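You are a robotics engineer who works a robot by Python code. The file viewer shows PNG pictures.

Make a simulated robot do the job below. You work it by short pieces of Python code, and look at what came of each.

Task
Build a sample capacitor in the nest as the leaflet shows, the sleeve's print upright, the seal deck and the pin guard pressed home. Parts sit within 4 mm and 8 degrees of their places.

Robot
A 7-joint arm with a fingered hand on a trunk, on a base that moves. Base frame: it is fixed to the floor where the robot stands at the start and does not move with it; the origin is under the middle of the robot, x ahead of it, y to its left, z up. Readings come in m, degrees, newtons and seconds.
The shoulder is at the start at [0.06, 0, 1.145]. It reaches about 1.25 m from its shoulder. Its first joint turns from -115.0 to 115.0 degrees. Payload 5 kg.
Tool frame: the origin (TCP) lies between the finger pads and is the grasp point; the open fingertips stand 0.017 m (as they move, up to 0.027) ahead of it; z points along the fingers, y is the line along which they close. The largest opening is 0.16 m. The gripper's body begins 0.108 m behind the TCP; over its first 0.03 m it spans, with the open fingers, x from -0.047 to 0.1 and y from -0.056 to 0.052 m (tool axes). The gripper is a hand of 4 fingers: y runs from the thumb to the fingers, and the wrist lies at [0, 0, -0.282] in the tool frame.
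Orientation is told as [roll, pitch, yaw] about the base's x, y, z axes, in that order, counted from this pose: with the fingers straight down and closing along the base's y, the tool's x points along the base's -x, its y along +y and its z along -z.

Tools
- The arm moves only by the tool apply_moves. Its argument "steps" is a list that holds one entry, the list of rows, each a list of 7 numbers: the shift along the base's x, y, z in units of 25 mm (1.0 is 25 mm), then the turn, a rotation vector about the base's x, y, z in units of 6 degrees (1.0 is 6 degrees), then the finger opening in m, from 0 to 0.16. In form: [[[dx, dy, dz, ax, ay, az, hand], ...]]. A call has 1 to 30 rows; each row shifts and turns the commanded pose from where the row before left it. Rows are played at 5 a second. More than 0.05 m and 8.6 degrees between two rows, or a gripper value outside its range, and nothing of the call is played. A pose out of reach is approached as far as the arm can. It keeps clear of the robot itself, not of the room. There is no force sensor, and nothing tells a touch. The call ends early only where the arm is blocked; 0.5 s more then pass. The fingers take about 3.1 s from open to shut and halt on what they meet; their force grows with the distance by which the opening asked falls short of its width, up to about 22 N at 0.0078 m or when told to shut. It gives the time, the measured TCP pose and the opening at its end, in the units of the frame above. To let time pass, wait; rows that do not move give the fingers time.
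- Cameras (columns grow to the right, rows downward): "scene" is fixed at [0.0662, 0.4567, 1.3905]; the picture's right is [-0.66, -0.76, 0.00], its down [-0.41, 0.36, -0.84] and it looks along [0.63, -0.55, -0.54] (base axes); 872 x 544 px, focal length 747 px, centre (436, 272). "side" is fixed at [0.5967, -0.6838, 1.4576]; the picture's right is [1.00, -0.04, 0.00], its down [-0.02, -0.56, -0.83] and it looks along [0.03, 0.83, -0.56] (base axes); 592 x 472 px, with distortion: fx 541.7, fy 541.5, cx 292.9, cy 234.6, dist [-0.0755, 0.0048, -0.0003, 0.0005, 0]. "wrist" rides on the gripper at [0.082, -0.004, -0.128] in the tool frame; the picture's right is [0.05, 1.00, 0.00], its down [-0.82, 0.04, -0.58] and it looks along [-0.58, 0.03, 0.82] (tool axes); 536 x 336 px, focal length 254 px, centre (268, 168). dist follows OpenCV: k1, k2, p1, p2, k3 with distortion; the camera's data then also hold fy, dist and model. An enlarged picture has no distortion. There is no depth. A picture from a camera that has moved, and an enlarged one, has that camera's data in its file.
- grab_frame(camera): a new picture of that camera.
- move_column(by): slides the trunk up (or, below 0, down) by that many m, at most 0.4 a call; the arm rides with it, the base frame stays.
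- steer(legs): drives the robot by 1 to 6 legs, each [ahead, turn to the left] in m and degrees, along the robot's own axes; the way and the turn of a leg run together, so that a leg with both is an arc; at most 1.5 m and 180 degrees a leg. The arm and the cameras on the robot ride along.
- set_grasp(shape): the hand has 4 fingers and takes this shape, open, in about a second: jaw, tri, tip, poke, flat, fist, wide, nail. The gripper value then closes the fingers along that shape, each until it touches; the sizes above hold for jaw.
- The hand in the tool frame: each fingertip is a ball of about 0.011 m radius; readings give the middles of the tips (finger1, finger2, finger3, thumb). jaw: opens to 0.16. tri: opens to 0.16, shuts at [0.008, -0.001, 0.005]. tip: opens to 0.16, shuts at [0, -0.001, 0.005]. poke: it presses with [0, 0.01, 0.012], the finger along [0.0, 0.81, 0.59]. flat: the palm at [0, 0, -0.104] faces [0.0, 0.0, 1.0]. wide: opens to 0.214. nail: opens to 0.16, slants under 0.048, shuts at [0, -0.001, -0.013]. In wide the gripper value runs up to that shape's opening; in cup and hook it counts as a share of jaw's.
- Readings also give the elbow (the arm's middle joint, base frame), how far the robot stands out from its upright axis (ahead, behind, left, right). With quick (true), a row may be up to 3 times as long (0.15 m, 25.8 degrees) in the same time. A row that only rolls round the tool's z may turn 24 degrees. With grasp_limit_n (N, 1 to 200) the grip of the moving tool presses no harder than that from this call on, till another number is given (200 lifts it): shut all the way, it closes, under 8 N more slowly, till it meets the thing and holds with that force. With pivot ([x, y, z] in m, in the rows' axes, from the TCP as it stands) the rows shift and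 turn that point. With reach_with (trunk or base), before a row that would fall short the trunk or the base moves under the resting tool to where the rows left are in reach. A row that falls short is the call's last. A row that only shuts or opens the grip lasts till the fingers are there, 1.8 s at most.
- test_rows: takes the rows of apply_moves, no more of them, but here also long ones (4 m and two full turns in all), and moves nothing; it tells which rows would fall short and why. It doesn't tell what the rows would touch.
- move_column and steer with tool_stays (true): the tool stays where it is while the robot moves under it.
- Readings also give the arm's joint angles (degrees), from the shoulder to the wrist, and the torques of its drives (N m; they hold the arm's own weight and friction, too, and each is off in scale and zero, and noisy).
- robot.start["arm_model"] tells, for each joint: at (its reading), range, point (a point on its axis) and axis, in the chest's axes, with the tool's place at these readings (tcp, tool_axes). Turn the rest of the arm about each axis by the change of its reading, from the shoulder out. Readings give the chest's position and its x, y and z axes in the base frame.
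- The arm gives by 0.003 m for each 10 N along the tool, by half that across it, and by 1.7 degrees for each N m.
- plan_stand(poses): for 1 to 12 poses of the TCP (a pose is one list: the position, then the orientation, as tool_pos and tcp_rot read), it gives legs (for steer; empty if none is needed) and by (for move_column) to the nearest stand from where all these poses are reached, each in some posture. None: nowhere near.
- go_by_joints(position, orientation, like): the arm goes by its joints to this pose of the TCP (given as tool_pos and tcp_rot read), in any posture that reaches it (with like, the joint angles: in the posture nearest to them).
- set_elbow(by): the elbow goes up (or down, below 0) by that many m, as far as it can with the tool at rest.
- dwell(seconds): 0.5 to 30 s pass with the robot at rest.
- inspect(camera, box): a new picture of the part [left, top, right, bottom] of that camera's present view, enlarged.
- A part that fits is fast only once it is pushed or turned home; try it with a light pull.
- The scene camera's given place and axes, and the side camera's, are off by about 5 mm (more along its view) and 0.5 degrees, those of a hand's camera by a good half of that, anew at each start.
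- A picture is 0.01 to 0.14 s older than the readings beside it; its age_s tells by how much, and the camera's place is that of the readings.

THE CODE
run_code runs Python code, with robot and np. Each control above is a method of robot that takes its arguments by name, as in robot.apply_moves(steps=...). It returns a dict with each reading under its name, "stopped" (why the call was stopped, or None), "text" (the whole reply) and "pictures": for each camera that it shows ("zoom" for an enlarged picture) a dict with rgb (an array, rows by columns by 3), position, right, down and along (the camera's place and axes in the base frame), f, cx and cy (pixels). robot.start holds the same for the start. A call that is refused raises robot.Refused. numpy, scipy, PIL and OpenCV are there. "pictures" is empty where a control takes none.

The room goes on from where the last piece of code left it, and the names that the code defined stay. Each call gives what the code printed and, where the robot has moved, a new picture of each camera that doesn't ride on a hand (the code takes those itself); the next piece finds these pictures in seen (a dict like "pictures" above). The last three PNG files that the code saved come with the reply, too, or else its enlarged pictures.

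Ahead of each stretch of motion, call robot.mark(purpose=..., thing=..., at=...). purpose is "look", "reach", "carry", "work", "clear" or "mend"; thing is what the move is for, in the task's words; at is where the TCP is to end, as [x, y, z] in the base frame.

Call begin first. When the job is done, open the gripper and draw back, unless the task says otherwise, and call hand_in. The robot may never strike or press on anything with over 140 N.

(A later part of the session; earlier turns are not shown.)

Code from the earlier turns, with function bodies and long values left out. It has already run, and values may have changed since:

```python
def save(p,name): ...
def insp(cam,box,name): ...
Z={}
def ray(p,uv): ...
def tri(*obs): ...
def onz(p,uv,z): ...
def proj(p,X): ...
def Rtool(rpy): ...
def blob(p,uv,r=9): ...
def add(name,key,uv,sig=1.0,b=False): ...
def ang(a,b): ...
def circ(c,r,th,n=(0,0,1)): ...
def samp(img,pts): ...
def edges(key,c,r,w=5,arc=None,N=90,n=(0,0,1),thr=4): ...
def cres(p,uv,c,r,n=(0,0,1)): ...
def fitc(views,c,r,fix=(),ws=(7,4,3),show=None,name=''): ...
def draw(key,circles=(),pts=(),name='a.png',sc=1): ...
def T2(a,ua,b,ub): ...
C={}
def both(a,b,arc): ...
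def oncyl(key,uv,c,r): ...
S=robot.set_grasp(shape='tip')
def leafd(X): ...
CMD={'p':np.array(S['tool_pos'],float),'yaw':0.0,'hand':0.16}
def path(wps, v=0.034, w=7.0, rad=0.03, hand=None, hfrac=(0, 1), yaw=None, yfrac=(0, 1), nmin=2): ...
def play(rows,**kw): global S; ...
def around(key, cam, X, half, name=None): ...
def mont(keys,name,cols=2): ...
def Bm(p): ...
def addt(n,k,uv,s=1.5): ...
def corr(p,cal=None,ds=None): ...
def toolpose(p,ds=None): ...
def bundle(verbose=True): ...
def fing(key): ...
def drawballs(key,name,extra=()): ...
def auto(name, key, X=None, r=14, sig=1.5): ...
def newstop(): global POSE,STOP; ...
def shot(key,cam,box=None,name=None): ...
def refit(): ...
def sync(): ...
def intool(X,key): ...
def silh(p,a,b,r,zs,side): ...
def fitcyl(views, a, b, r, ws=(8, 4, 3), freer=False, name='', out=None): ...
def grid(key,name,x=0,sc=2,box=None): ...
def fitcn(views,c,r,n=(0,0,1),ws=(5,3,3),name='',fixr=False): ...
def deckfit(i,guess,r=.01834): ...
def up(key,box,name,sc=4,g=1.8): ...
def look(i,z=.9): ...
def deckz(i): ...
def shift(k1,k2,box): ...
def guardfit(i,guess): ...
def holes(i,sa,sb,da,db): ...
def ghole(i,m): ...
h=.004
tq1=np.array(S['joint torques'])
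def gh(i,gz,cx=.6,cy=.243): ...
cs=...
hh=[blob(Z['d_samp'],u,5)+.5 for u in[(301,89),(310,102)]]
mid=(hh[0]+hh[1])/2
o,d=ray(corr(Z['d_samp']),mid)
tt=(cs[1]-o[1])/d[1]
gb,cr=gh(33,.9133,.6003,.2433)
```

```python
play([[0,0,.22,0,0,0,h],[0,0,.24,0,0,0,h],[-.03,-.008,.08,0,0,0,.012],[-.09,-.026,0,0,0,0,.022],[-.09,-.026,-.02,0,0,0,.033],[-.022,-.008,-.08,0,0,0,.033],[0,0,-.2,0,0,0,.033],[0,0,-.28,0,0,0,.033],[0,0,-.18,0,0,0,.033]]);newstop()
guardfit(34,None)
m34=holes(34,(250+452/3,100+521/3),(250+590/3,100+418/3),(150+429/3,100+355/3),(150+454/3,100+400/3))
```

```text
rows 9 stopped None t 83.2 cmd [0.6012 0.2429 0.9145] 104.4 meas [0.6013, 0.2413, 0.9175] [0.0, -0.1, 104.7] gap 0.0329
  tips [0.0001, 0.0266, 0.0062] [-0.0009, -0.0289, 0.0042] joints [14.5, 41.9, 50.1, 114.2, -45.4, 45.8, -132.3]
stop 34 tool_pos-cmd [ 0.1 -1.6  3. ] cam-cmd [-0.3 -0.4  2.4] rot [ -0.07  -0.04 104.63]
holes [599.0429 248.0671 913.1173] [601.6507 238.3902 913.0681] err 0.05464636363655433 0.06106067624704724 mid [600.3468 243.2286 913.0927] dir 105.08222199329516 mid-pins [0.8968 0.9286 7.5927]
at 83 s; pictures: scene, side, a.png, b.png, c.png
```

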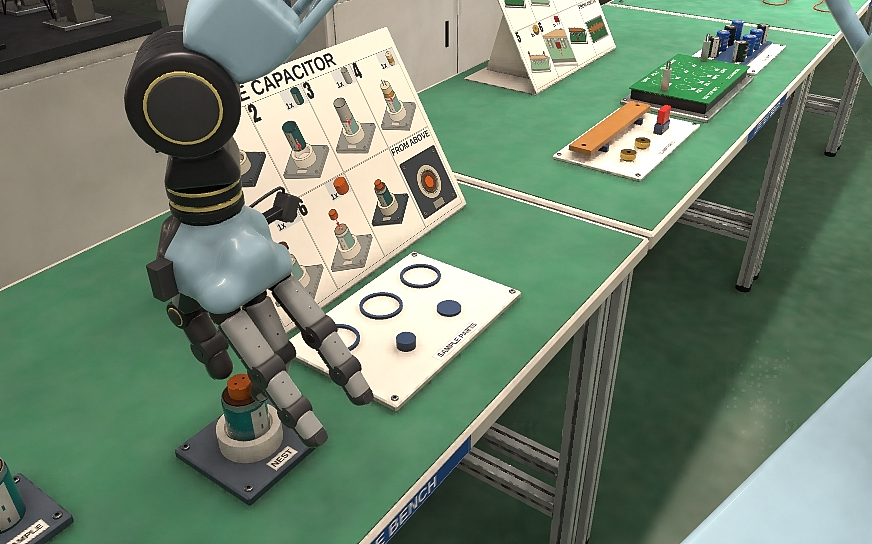

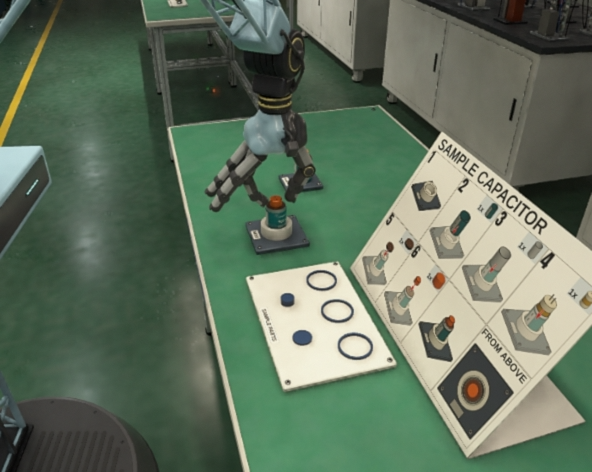

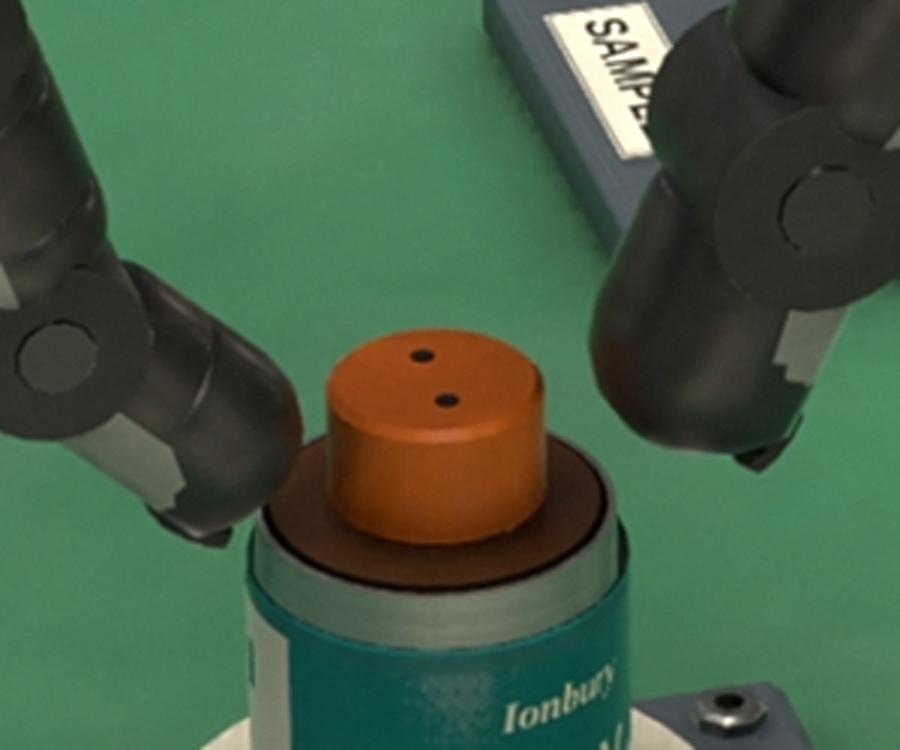

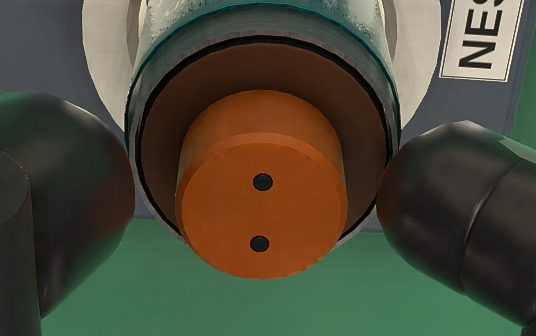

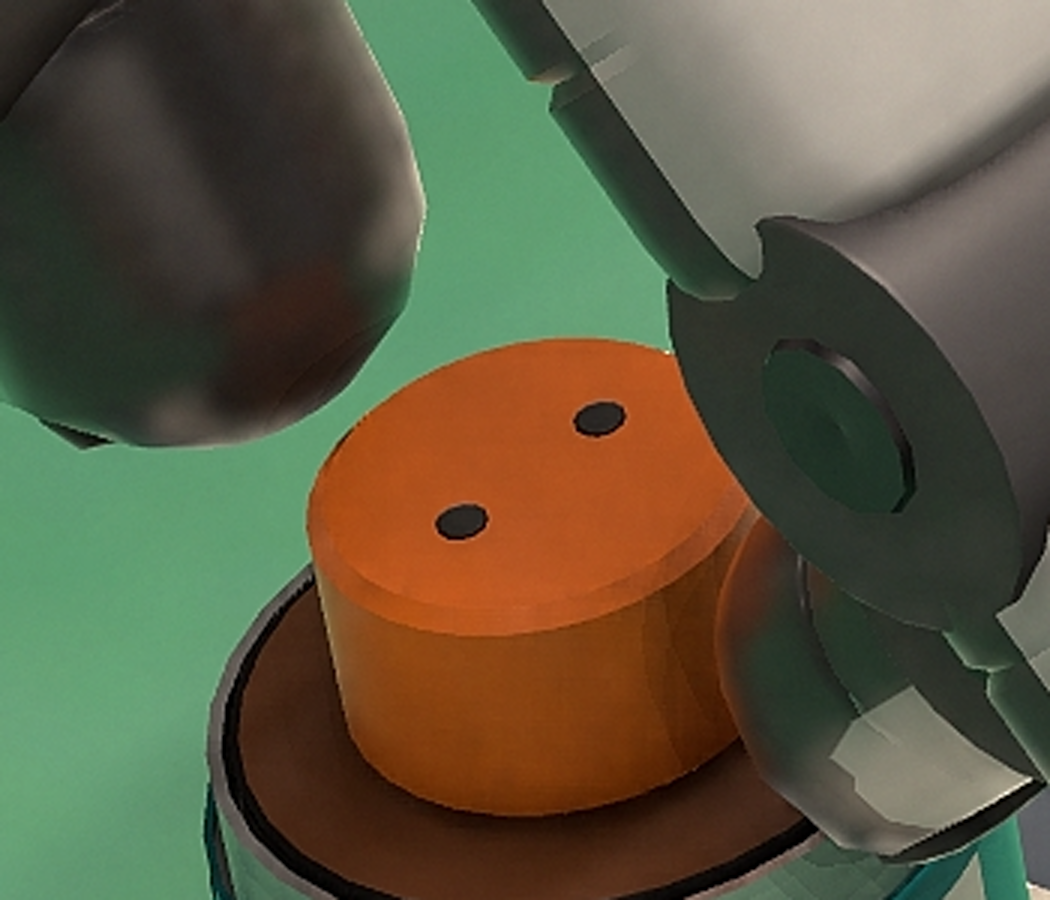

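```python
play([[-.04,-.008,-.072,0,0,0,.028],[0,0,0,0,0,0,0.0]],grasp_limit_n=4);newstop();guardfit(35,None)
play([[0,0,.06,0,0,0,0],[0,0,.08,0,0,0,0]]);newstop();guardfit(36,None)
print('guard',shift('s_h35','s_h36',(385,255,420,290)),'can rim',shift('s_h35','s_h36',(320,345,400,410)),'sleeve',shift('s_h35','s_h36',(480,440,560,520)))
print('side guard',shift('d_h35','d_h36',(282,212,308,240)),'can rim',shift('d_h35','d_h36',(255,282,330,303)),'sleeve',shift('d_h35','d_h36',(300,320,350,380)))
```

```text
rows 2 stopped None t 84.8 cmd [0.6002 0.2427 0.9127] 104.4 meas [0.6, 0.2427, 0.9156] [0.0, -0.1, 104.7] gap 0.0179
  tips [0.0001, 0.0203, 0.0056] [-0.0002, -0.0219, 0.0051] joints [14.4, 41.9, 49.9, 114.4, -45.6, 45.5, -132.0]
stop 35 tool_pos-cmd [-0.2 -0.   2.9] cam-cmd [0.3 0.5 3. ] rot [ -0.23   0.02 104.52]
rows 2 stopped None t 85.5 cmd [0.6002 0.2427 0.9162] 104.4 meas [0.6003, 0.2405, 0.9195] [-0.1, -0.1, 104.7] gap 0.0175
  tips [0.0004, 0.0203, 0.0074] [-0.0002, -0.0219, 0.0051] joints [14.6, 41.7, 50.2, 114.4, -45.3, 45.8, -132.2]
stop 36 tool_pos-cmd [ 0.1 -2.2  3.3] cam-cmd [-0.1  0.5  1.5] rot [ -0.1   -0.08 104.6 ]
guard (np.float64(-4.25), np.float64(-12.0), 0.94) can rim (np.float64(-2.75), np.float64(-10.25), 0.87) sleeve (np.float64(0.0), np.float64(-0.25), 1.0)
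side guard (np.float64(0.25), np.float64(-7.5), 0.98) can rim (np.float64(0.0), np.float64(-7.0), 0.99) sleeve (np.float64(0.0), np.float64(0.0), 1.0)
at 86 s; pictures: scene, side, a.png, b.png, c.png
```

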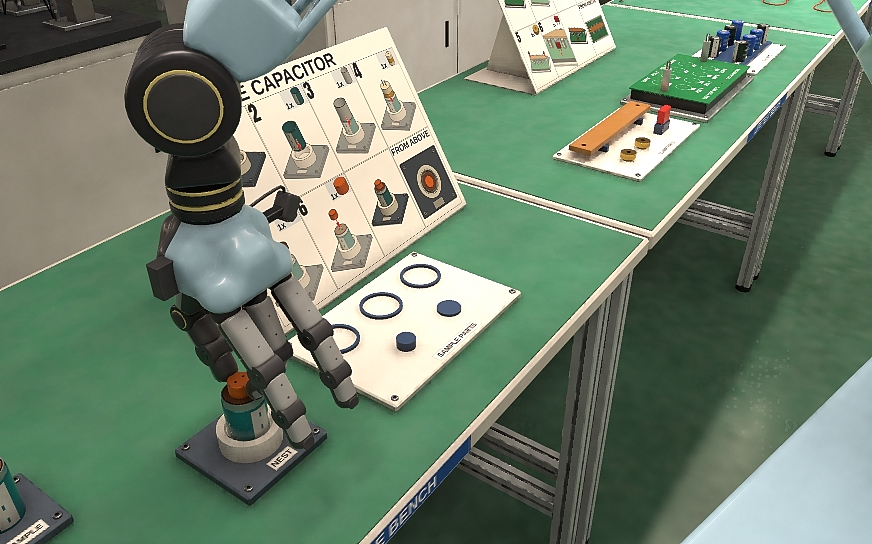

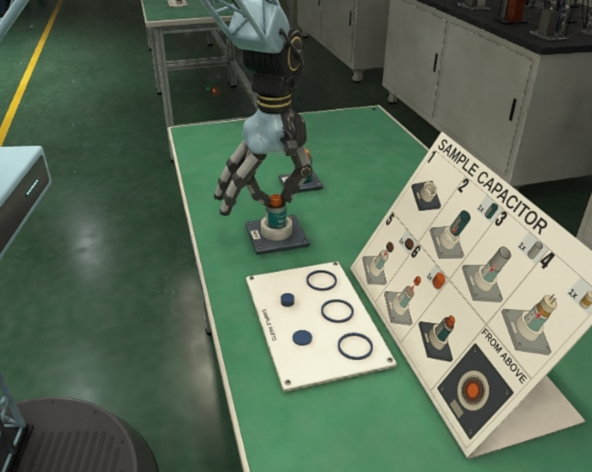

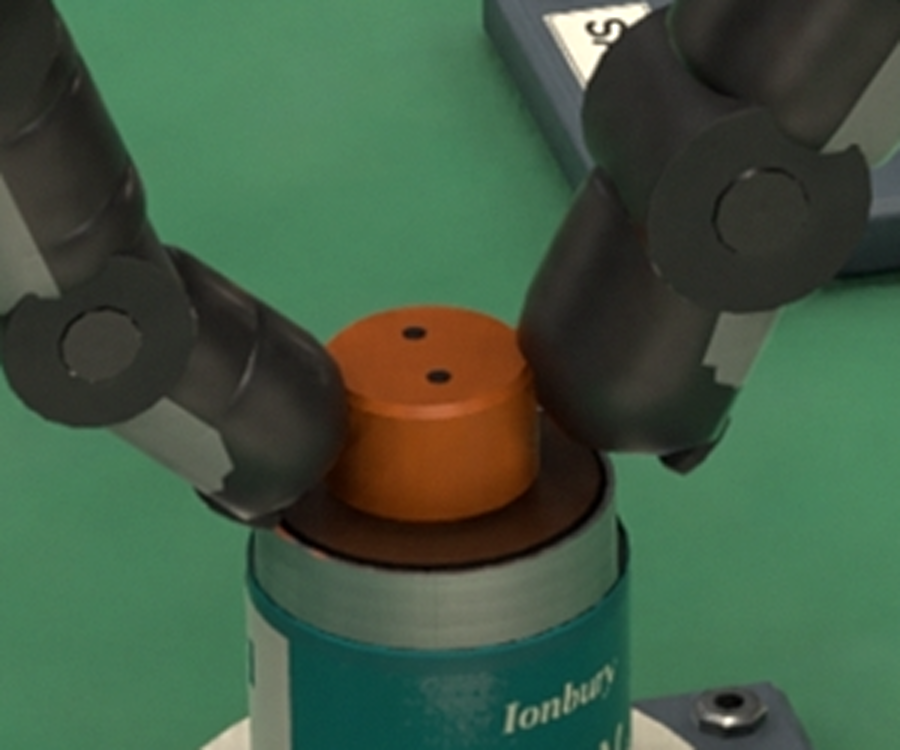

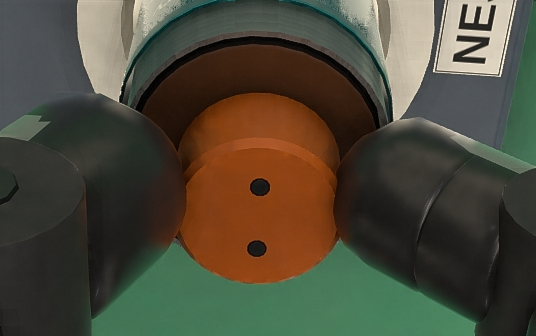

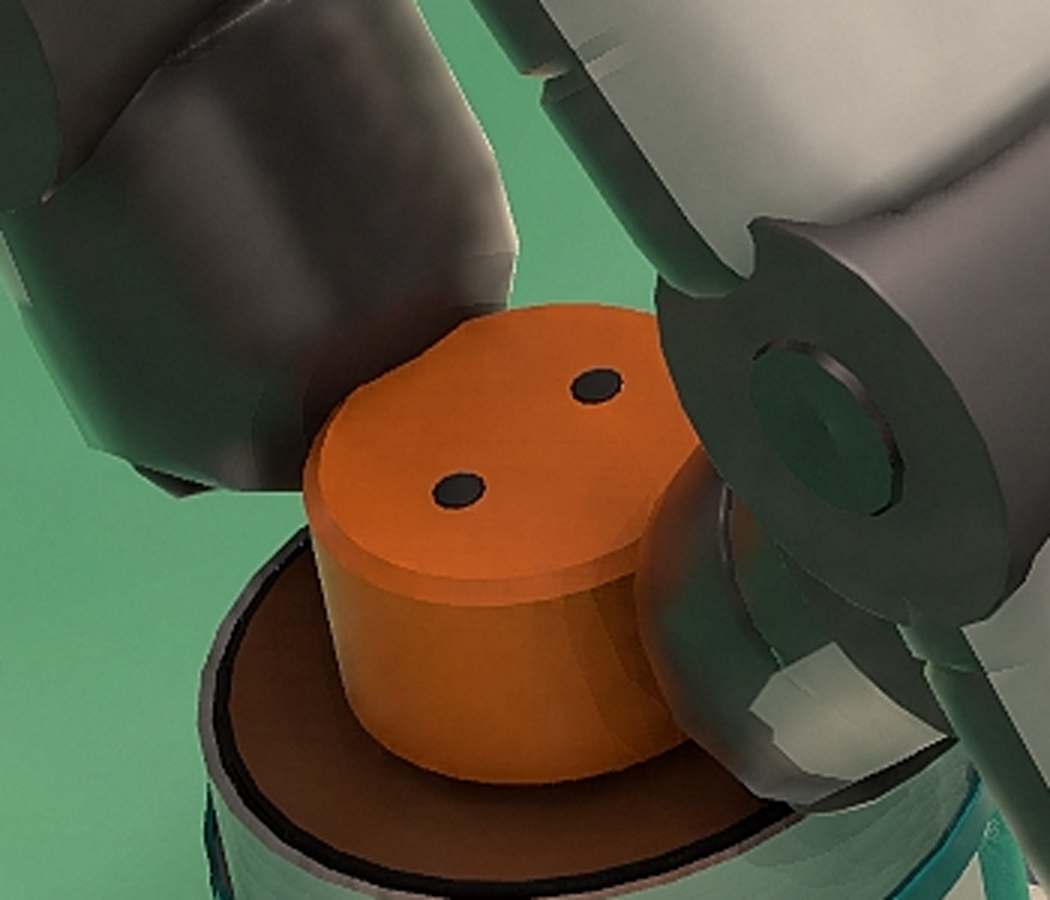

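```python
play([[0,0,-.08,0,0,0,0],[0,0,-.065,0,0,0,0]])
robot.mark(purpose='clear',thing='sample capacitor',at=[.585,.22,1.04])
play([[0,0,0,0,0,0,.04]])
p0=CMD['p'].copy()
play(path([[p0[0],p0[1],.98],[.585,.22,1.04]],rad=.04,v=.032,hand=.08,hfrac=(.1,1)),grasp_limit_n=200);newstop()
i=37
around(f's_h{i}','scene',[.6,.242,.88],80,'a.png');around(f'd_h{i}','side',[.6,.242,.88],49,'b.png')
m=np.array([.5997,.2428,.9131]);e=np.array([np.cos(np.radians(105)),np.sin(np.radians(105)),0])*.005
print([proj(corr(Z[k]),m+s*e) for k in('s_h37','d_h37') for s in(1,-1)])
```

```text
rows 2 stopped None t 86.3 cmd [0.6002 0.2427 0.9126] 104.4 meas [0.6013, 0.2416, 0.917] [0.0, -0.1, 104.7] gap 0.0172
  tips [0.0004, 0.0203, 0.0074] [-0.0002, -0.0219, 0.0051] joints [14.4, 41.9, 49.9, 114.3, -45.5, 45.6, -132.0]
rows 1 stopped None t 88.0 cmd [0.6002 0.2427 0.9126] 104.4 meas [0.6013, 0.2417, 0.9167] [0.0, -0.1, 104.7] gap 0.0392
  tips [0.0001, 0.0309, 0.0073] [0.0006, -0.033, 0.0043] joints [14.4, 41.9, 49.9, 114.3, -45.6, 45.6, -132.0]
rows 6 stopped None t 89.7 cmd [0.585 0.22  1.04 ] 104.4 meas [0.5855, 0.2194, 1.0427] [-0.1, -0.1, 104.7] gap 0.0743
  tips [0.0007, 0.0481, 0.007] [0.0003, -0.0496, 0.0034] joints [25.8, 31.7, 61.9, 114.0, -34.4, 54.9, -141.1]
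stop 37 tool_pos-cmd [ 0.5 -0.6  2.7] cam-cmd [-0.2  0.3  1.4] rot [ -0.33   0.03 104.55]
[array([386.6844, 152.5018]), array([428.504 , 121.1254]), array([291.6065, 143.9348]), array([299.8628, 158.7425])]
at 90 s; pictures: scene, side, a.png, b.png
```

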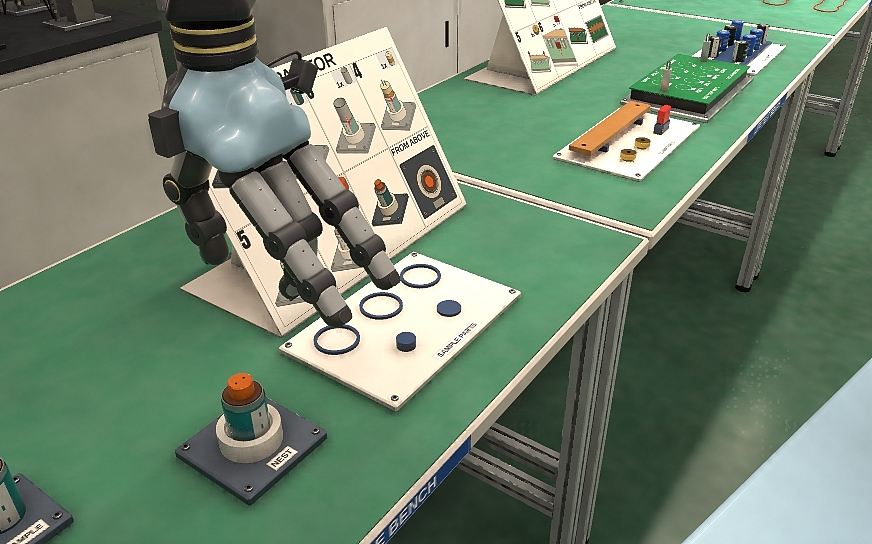

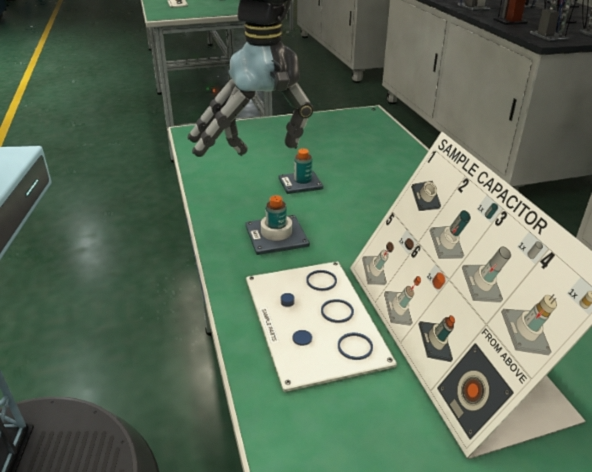

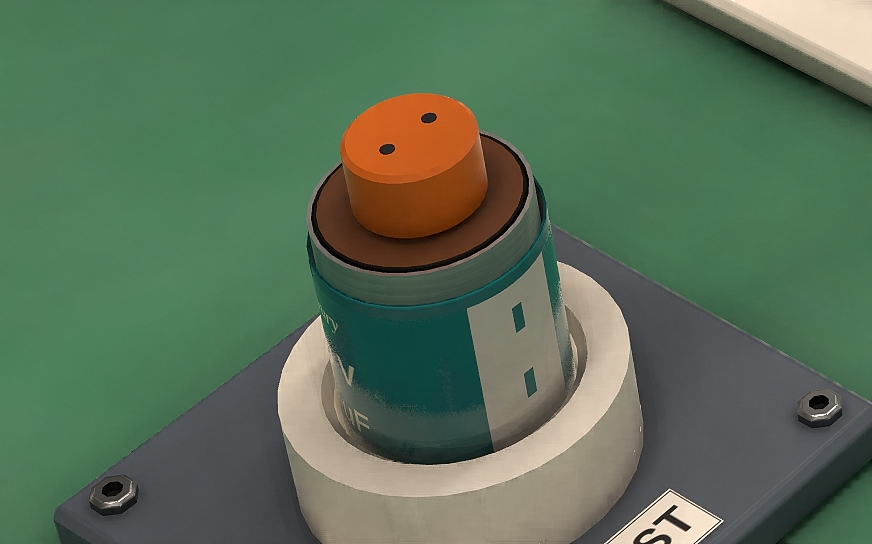

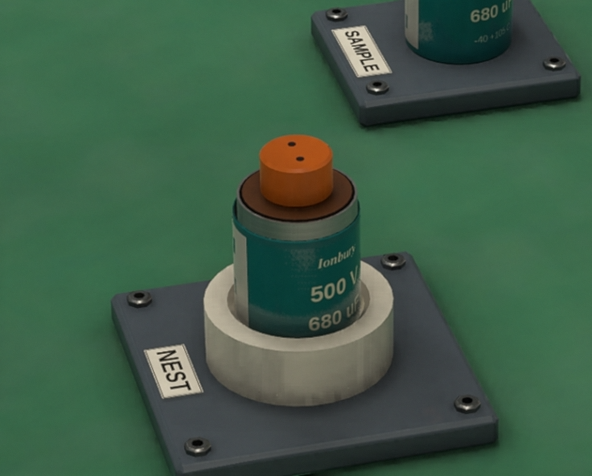

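```python
m=holes(37,(387,149),(429,118),(291,144),(299.5,158.5));print('guard top - nest top',(m-C['nest'][:3])*1000)
cr=fitc([('d_h37',[(-110,110)]),('s_h37',[(-110,110)])],[m[0],m[1],.898],.0191,name='can rim',ws=(2,2))
sl=fitc([('d_h37',[(-80,80)]),('s_h37',[(-80,80)])],[.5996,.2422,.892],.0208,name='sleeve rim',ws=(3,2))
print((cr-C['nest'])[:3]*1000,(sl-C['nest'])[:3]*1000,'guard over rim',(m[2]-cr[2])*1000)
for uv in[(518,316),(530,382)]: print('stripe',oncyl('s_h37',uv,sl,.0212)[0]%360,'label 193.4')
draw('s_h37',[cr,sl],name='a.png')
```

```text
holes [598.5241 247.2775 913.4053] [601.2056 237.5992 913.36  ] err 0.18077567727381244 0.13533886266475065 mid [599.8649 242.4384 913.3827] dir 105.48634160119681 mid-pins [0.4149 0.1384 7.8827]
guard top - nest top [-0.0036  0.2944 57.3964]
can rim c [600.08 242.44 897.93] D 38.09 med res 0.28 110
sleeve rim c [599.44 242.22 892.03] D 41.53 med res 0.25 73
[ 0.2093  0.2926 41.9391] [-0.4298  0.072  36.0437] guard over rim 15.457316692217283
stripe 193.4018383010985 label 193.4
stripe 193.61075245834326 label 193.4
at 90 s; pictures: a.png
```

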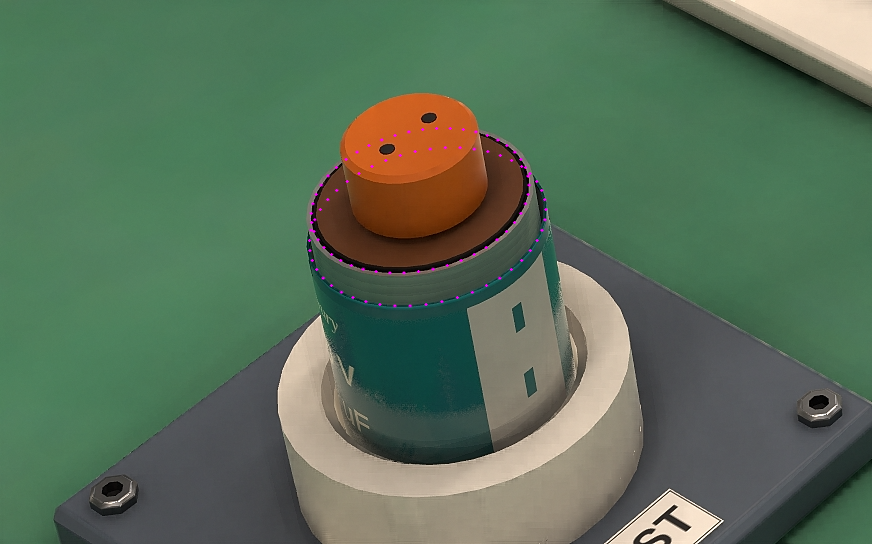

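Request:
hand_in()

```text
Handed in.
```

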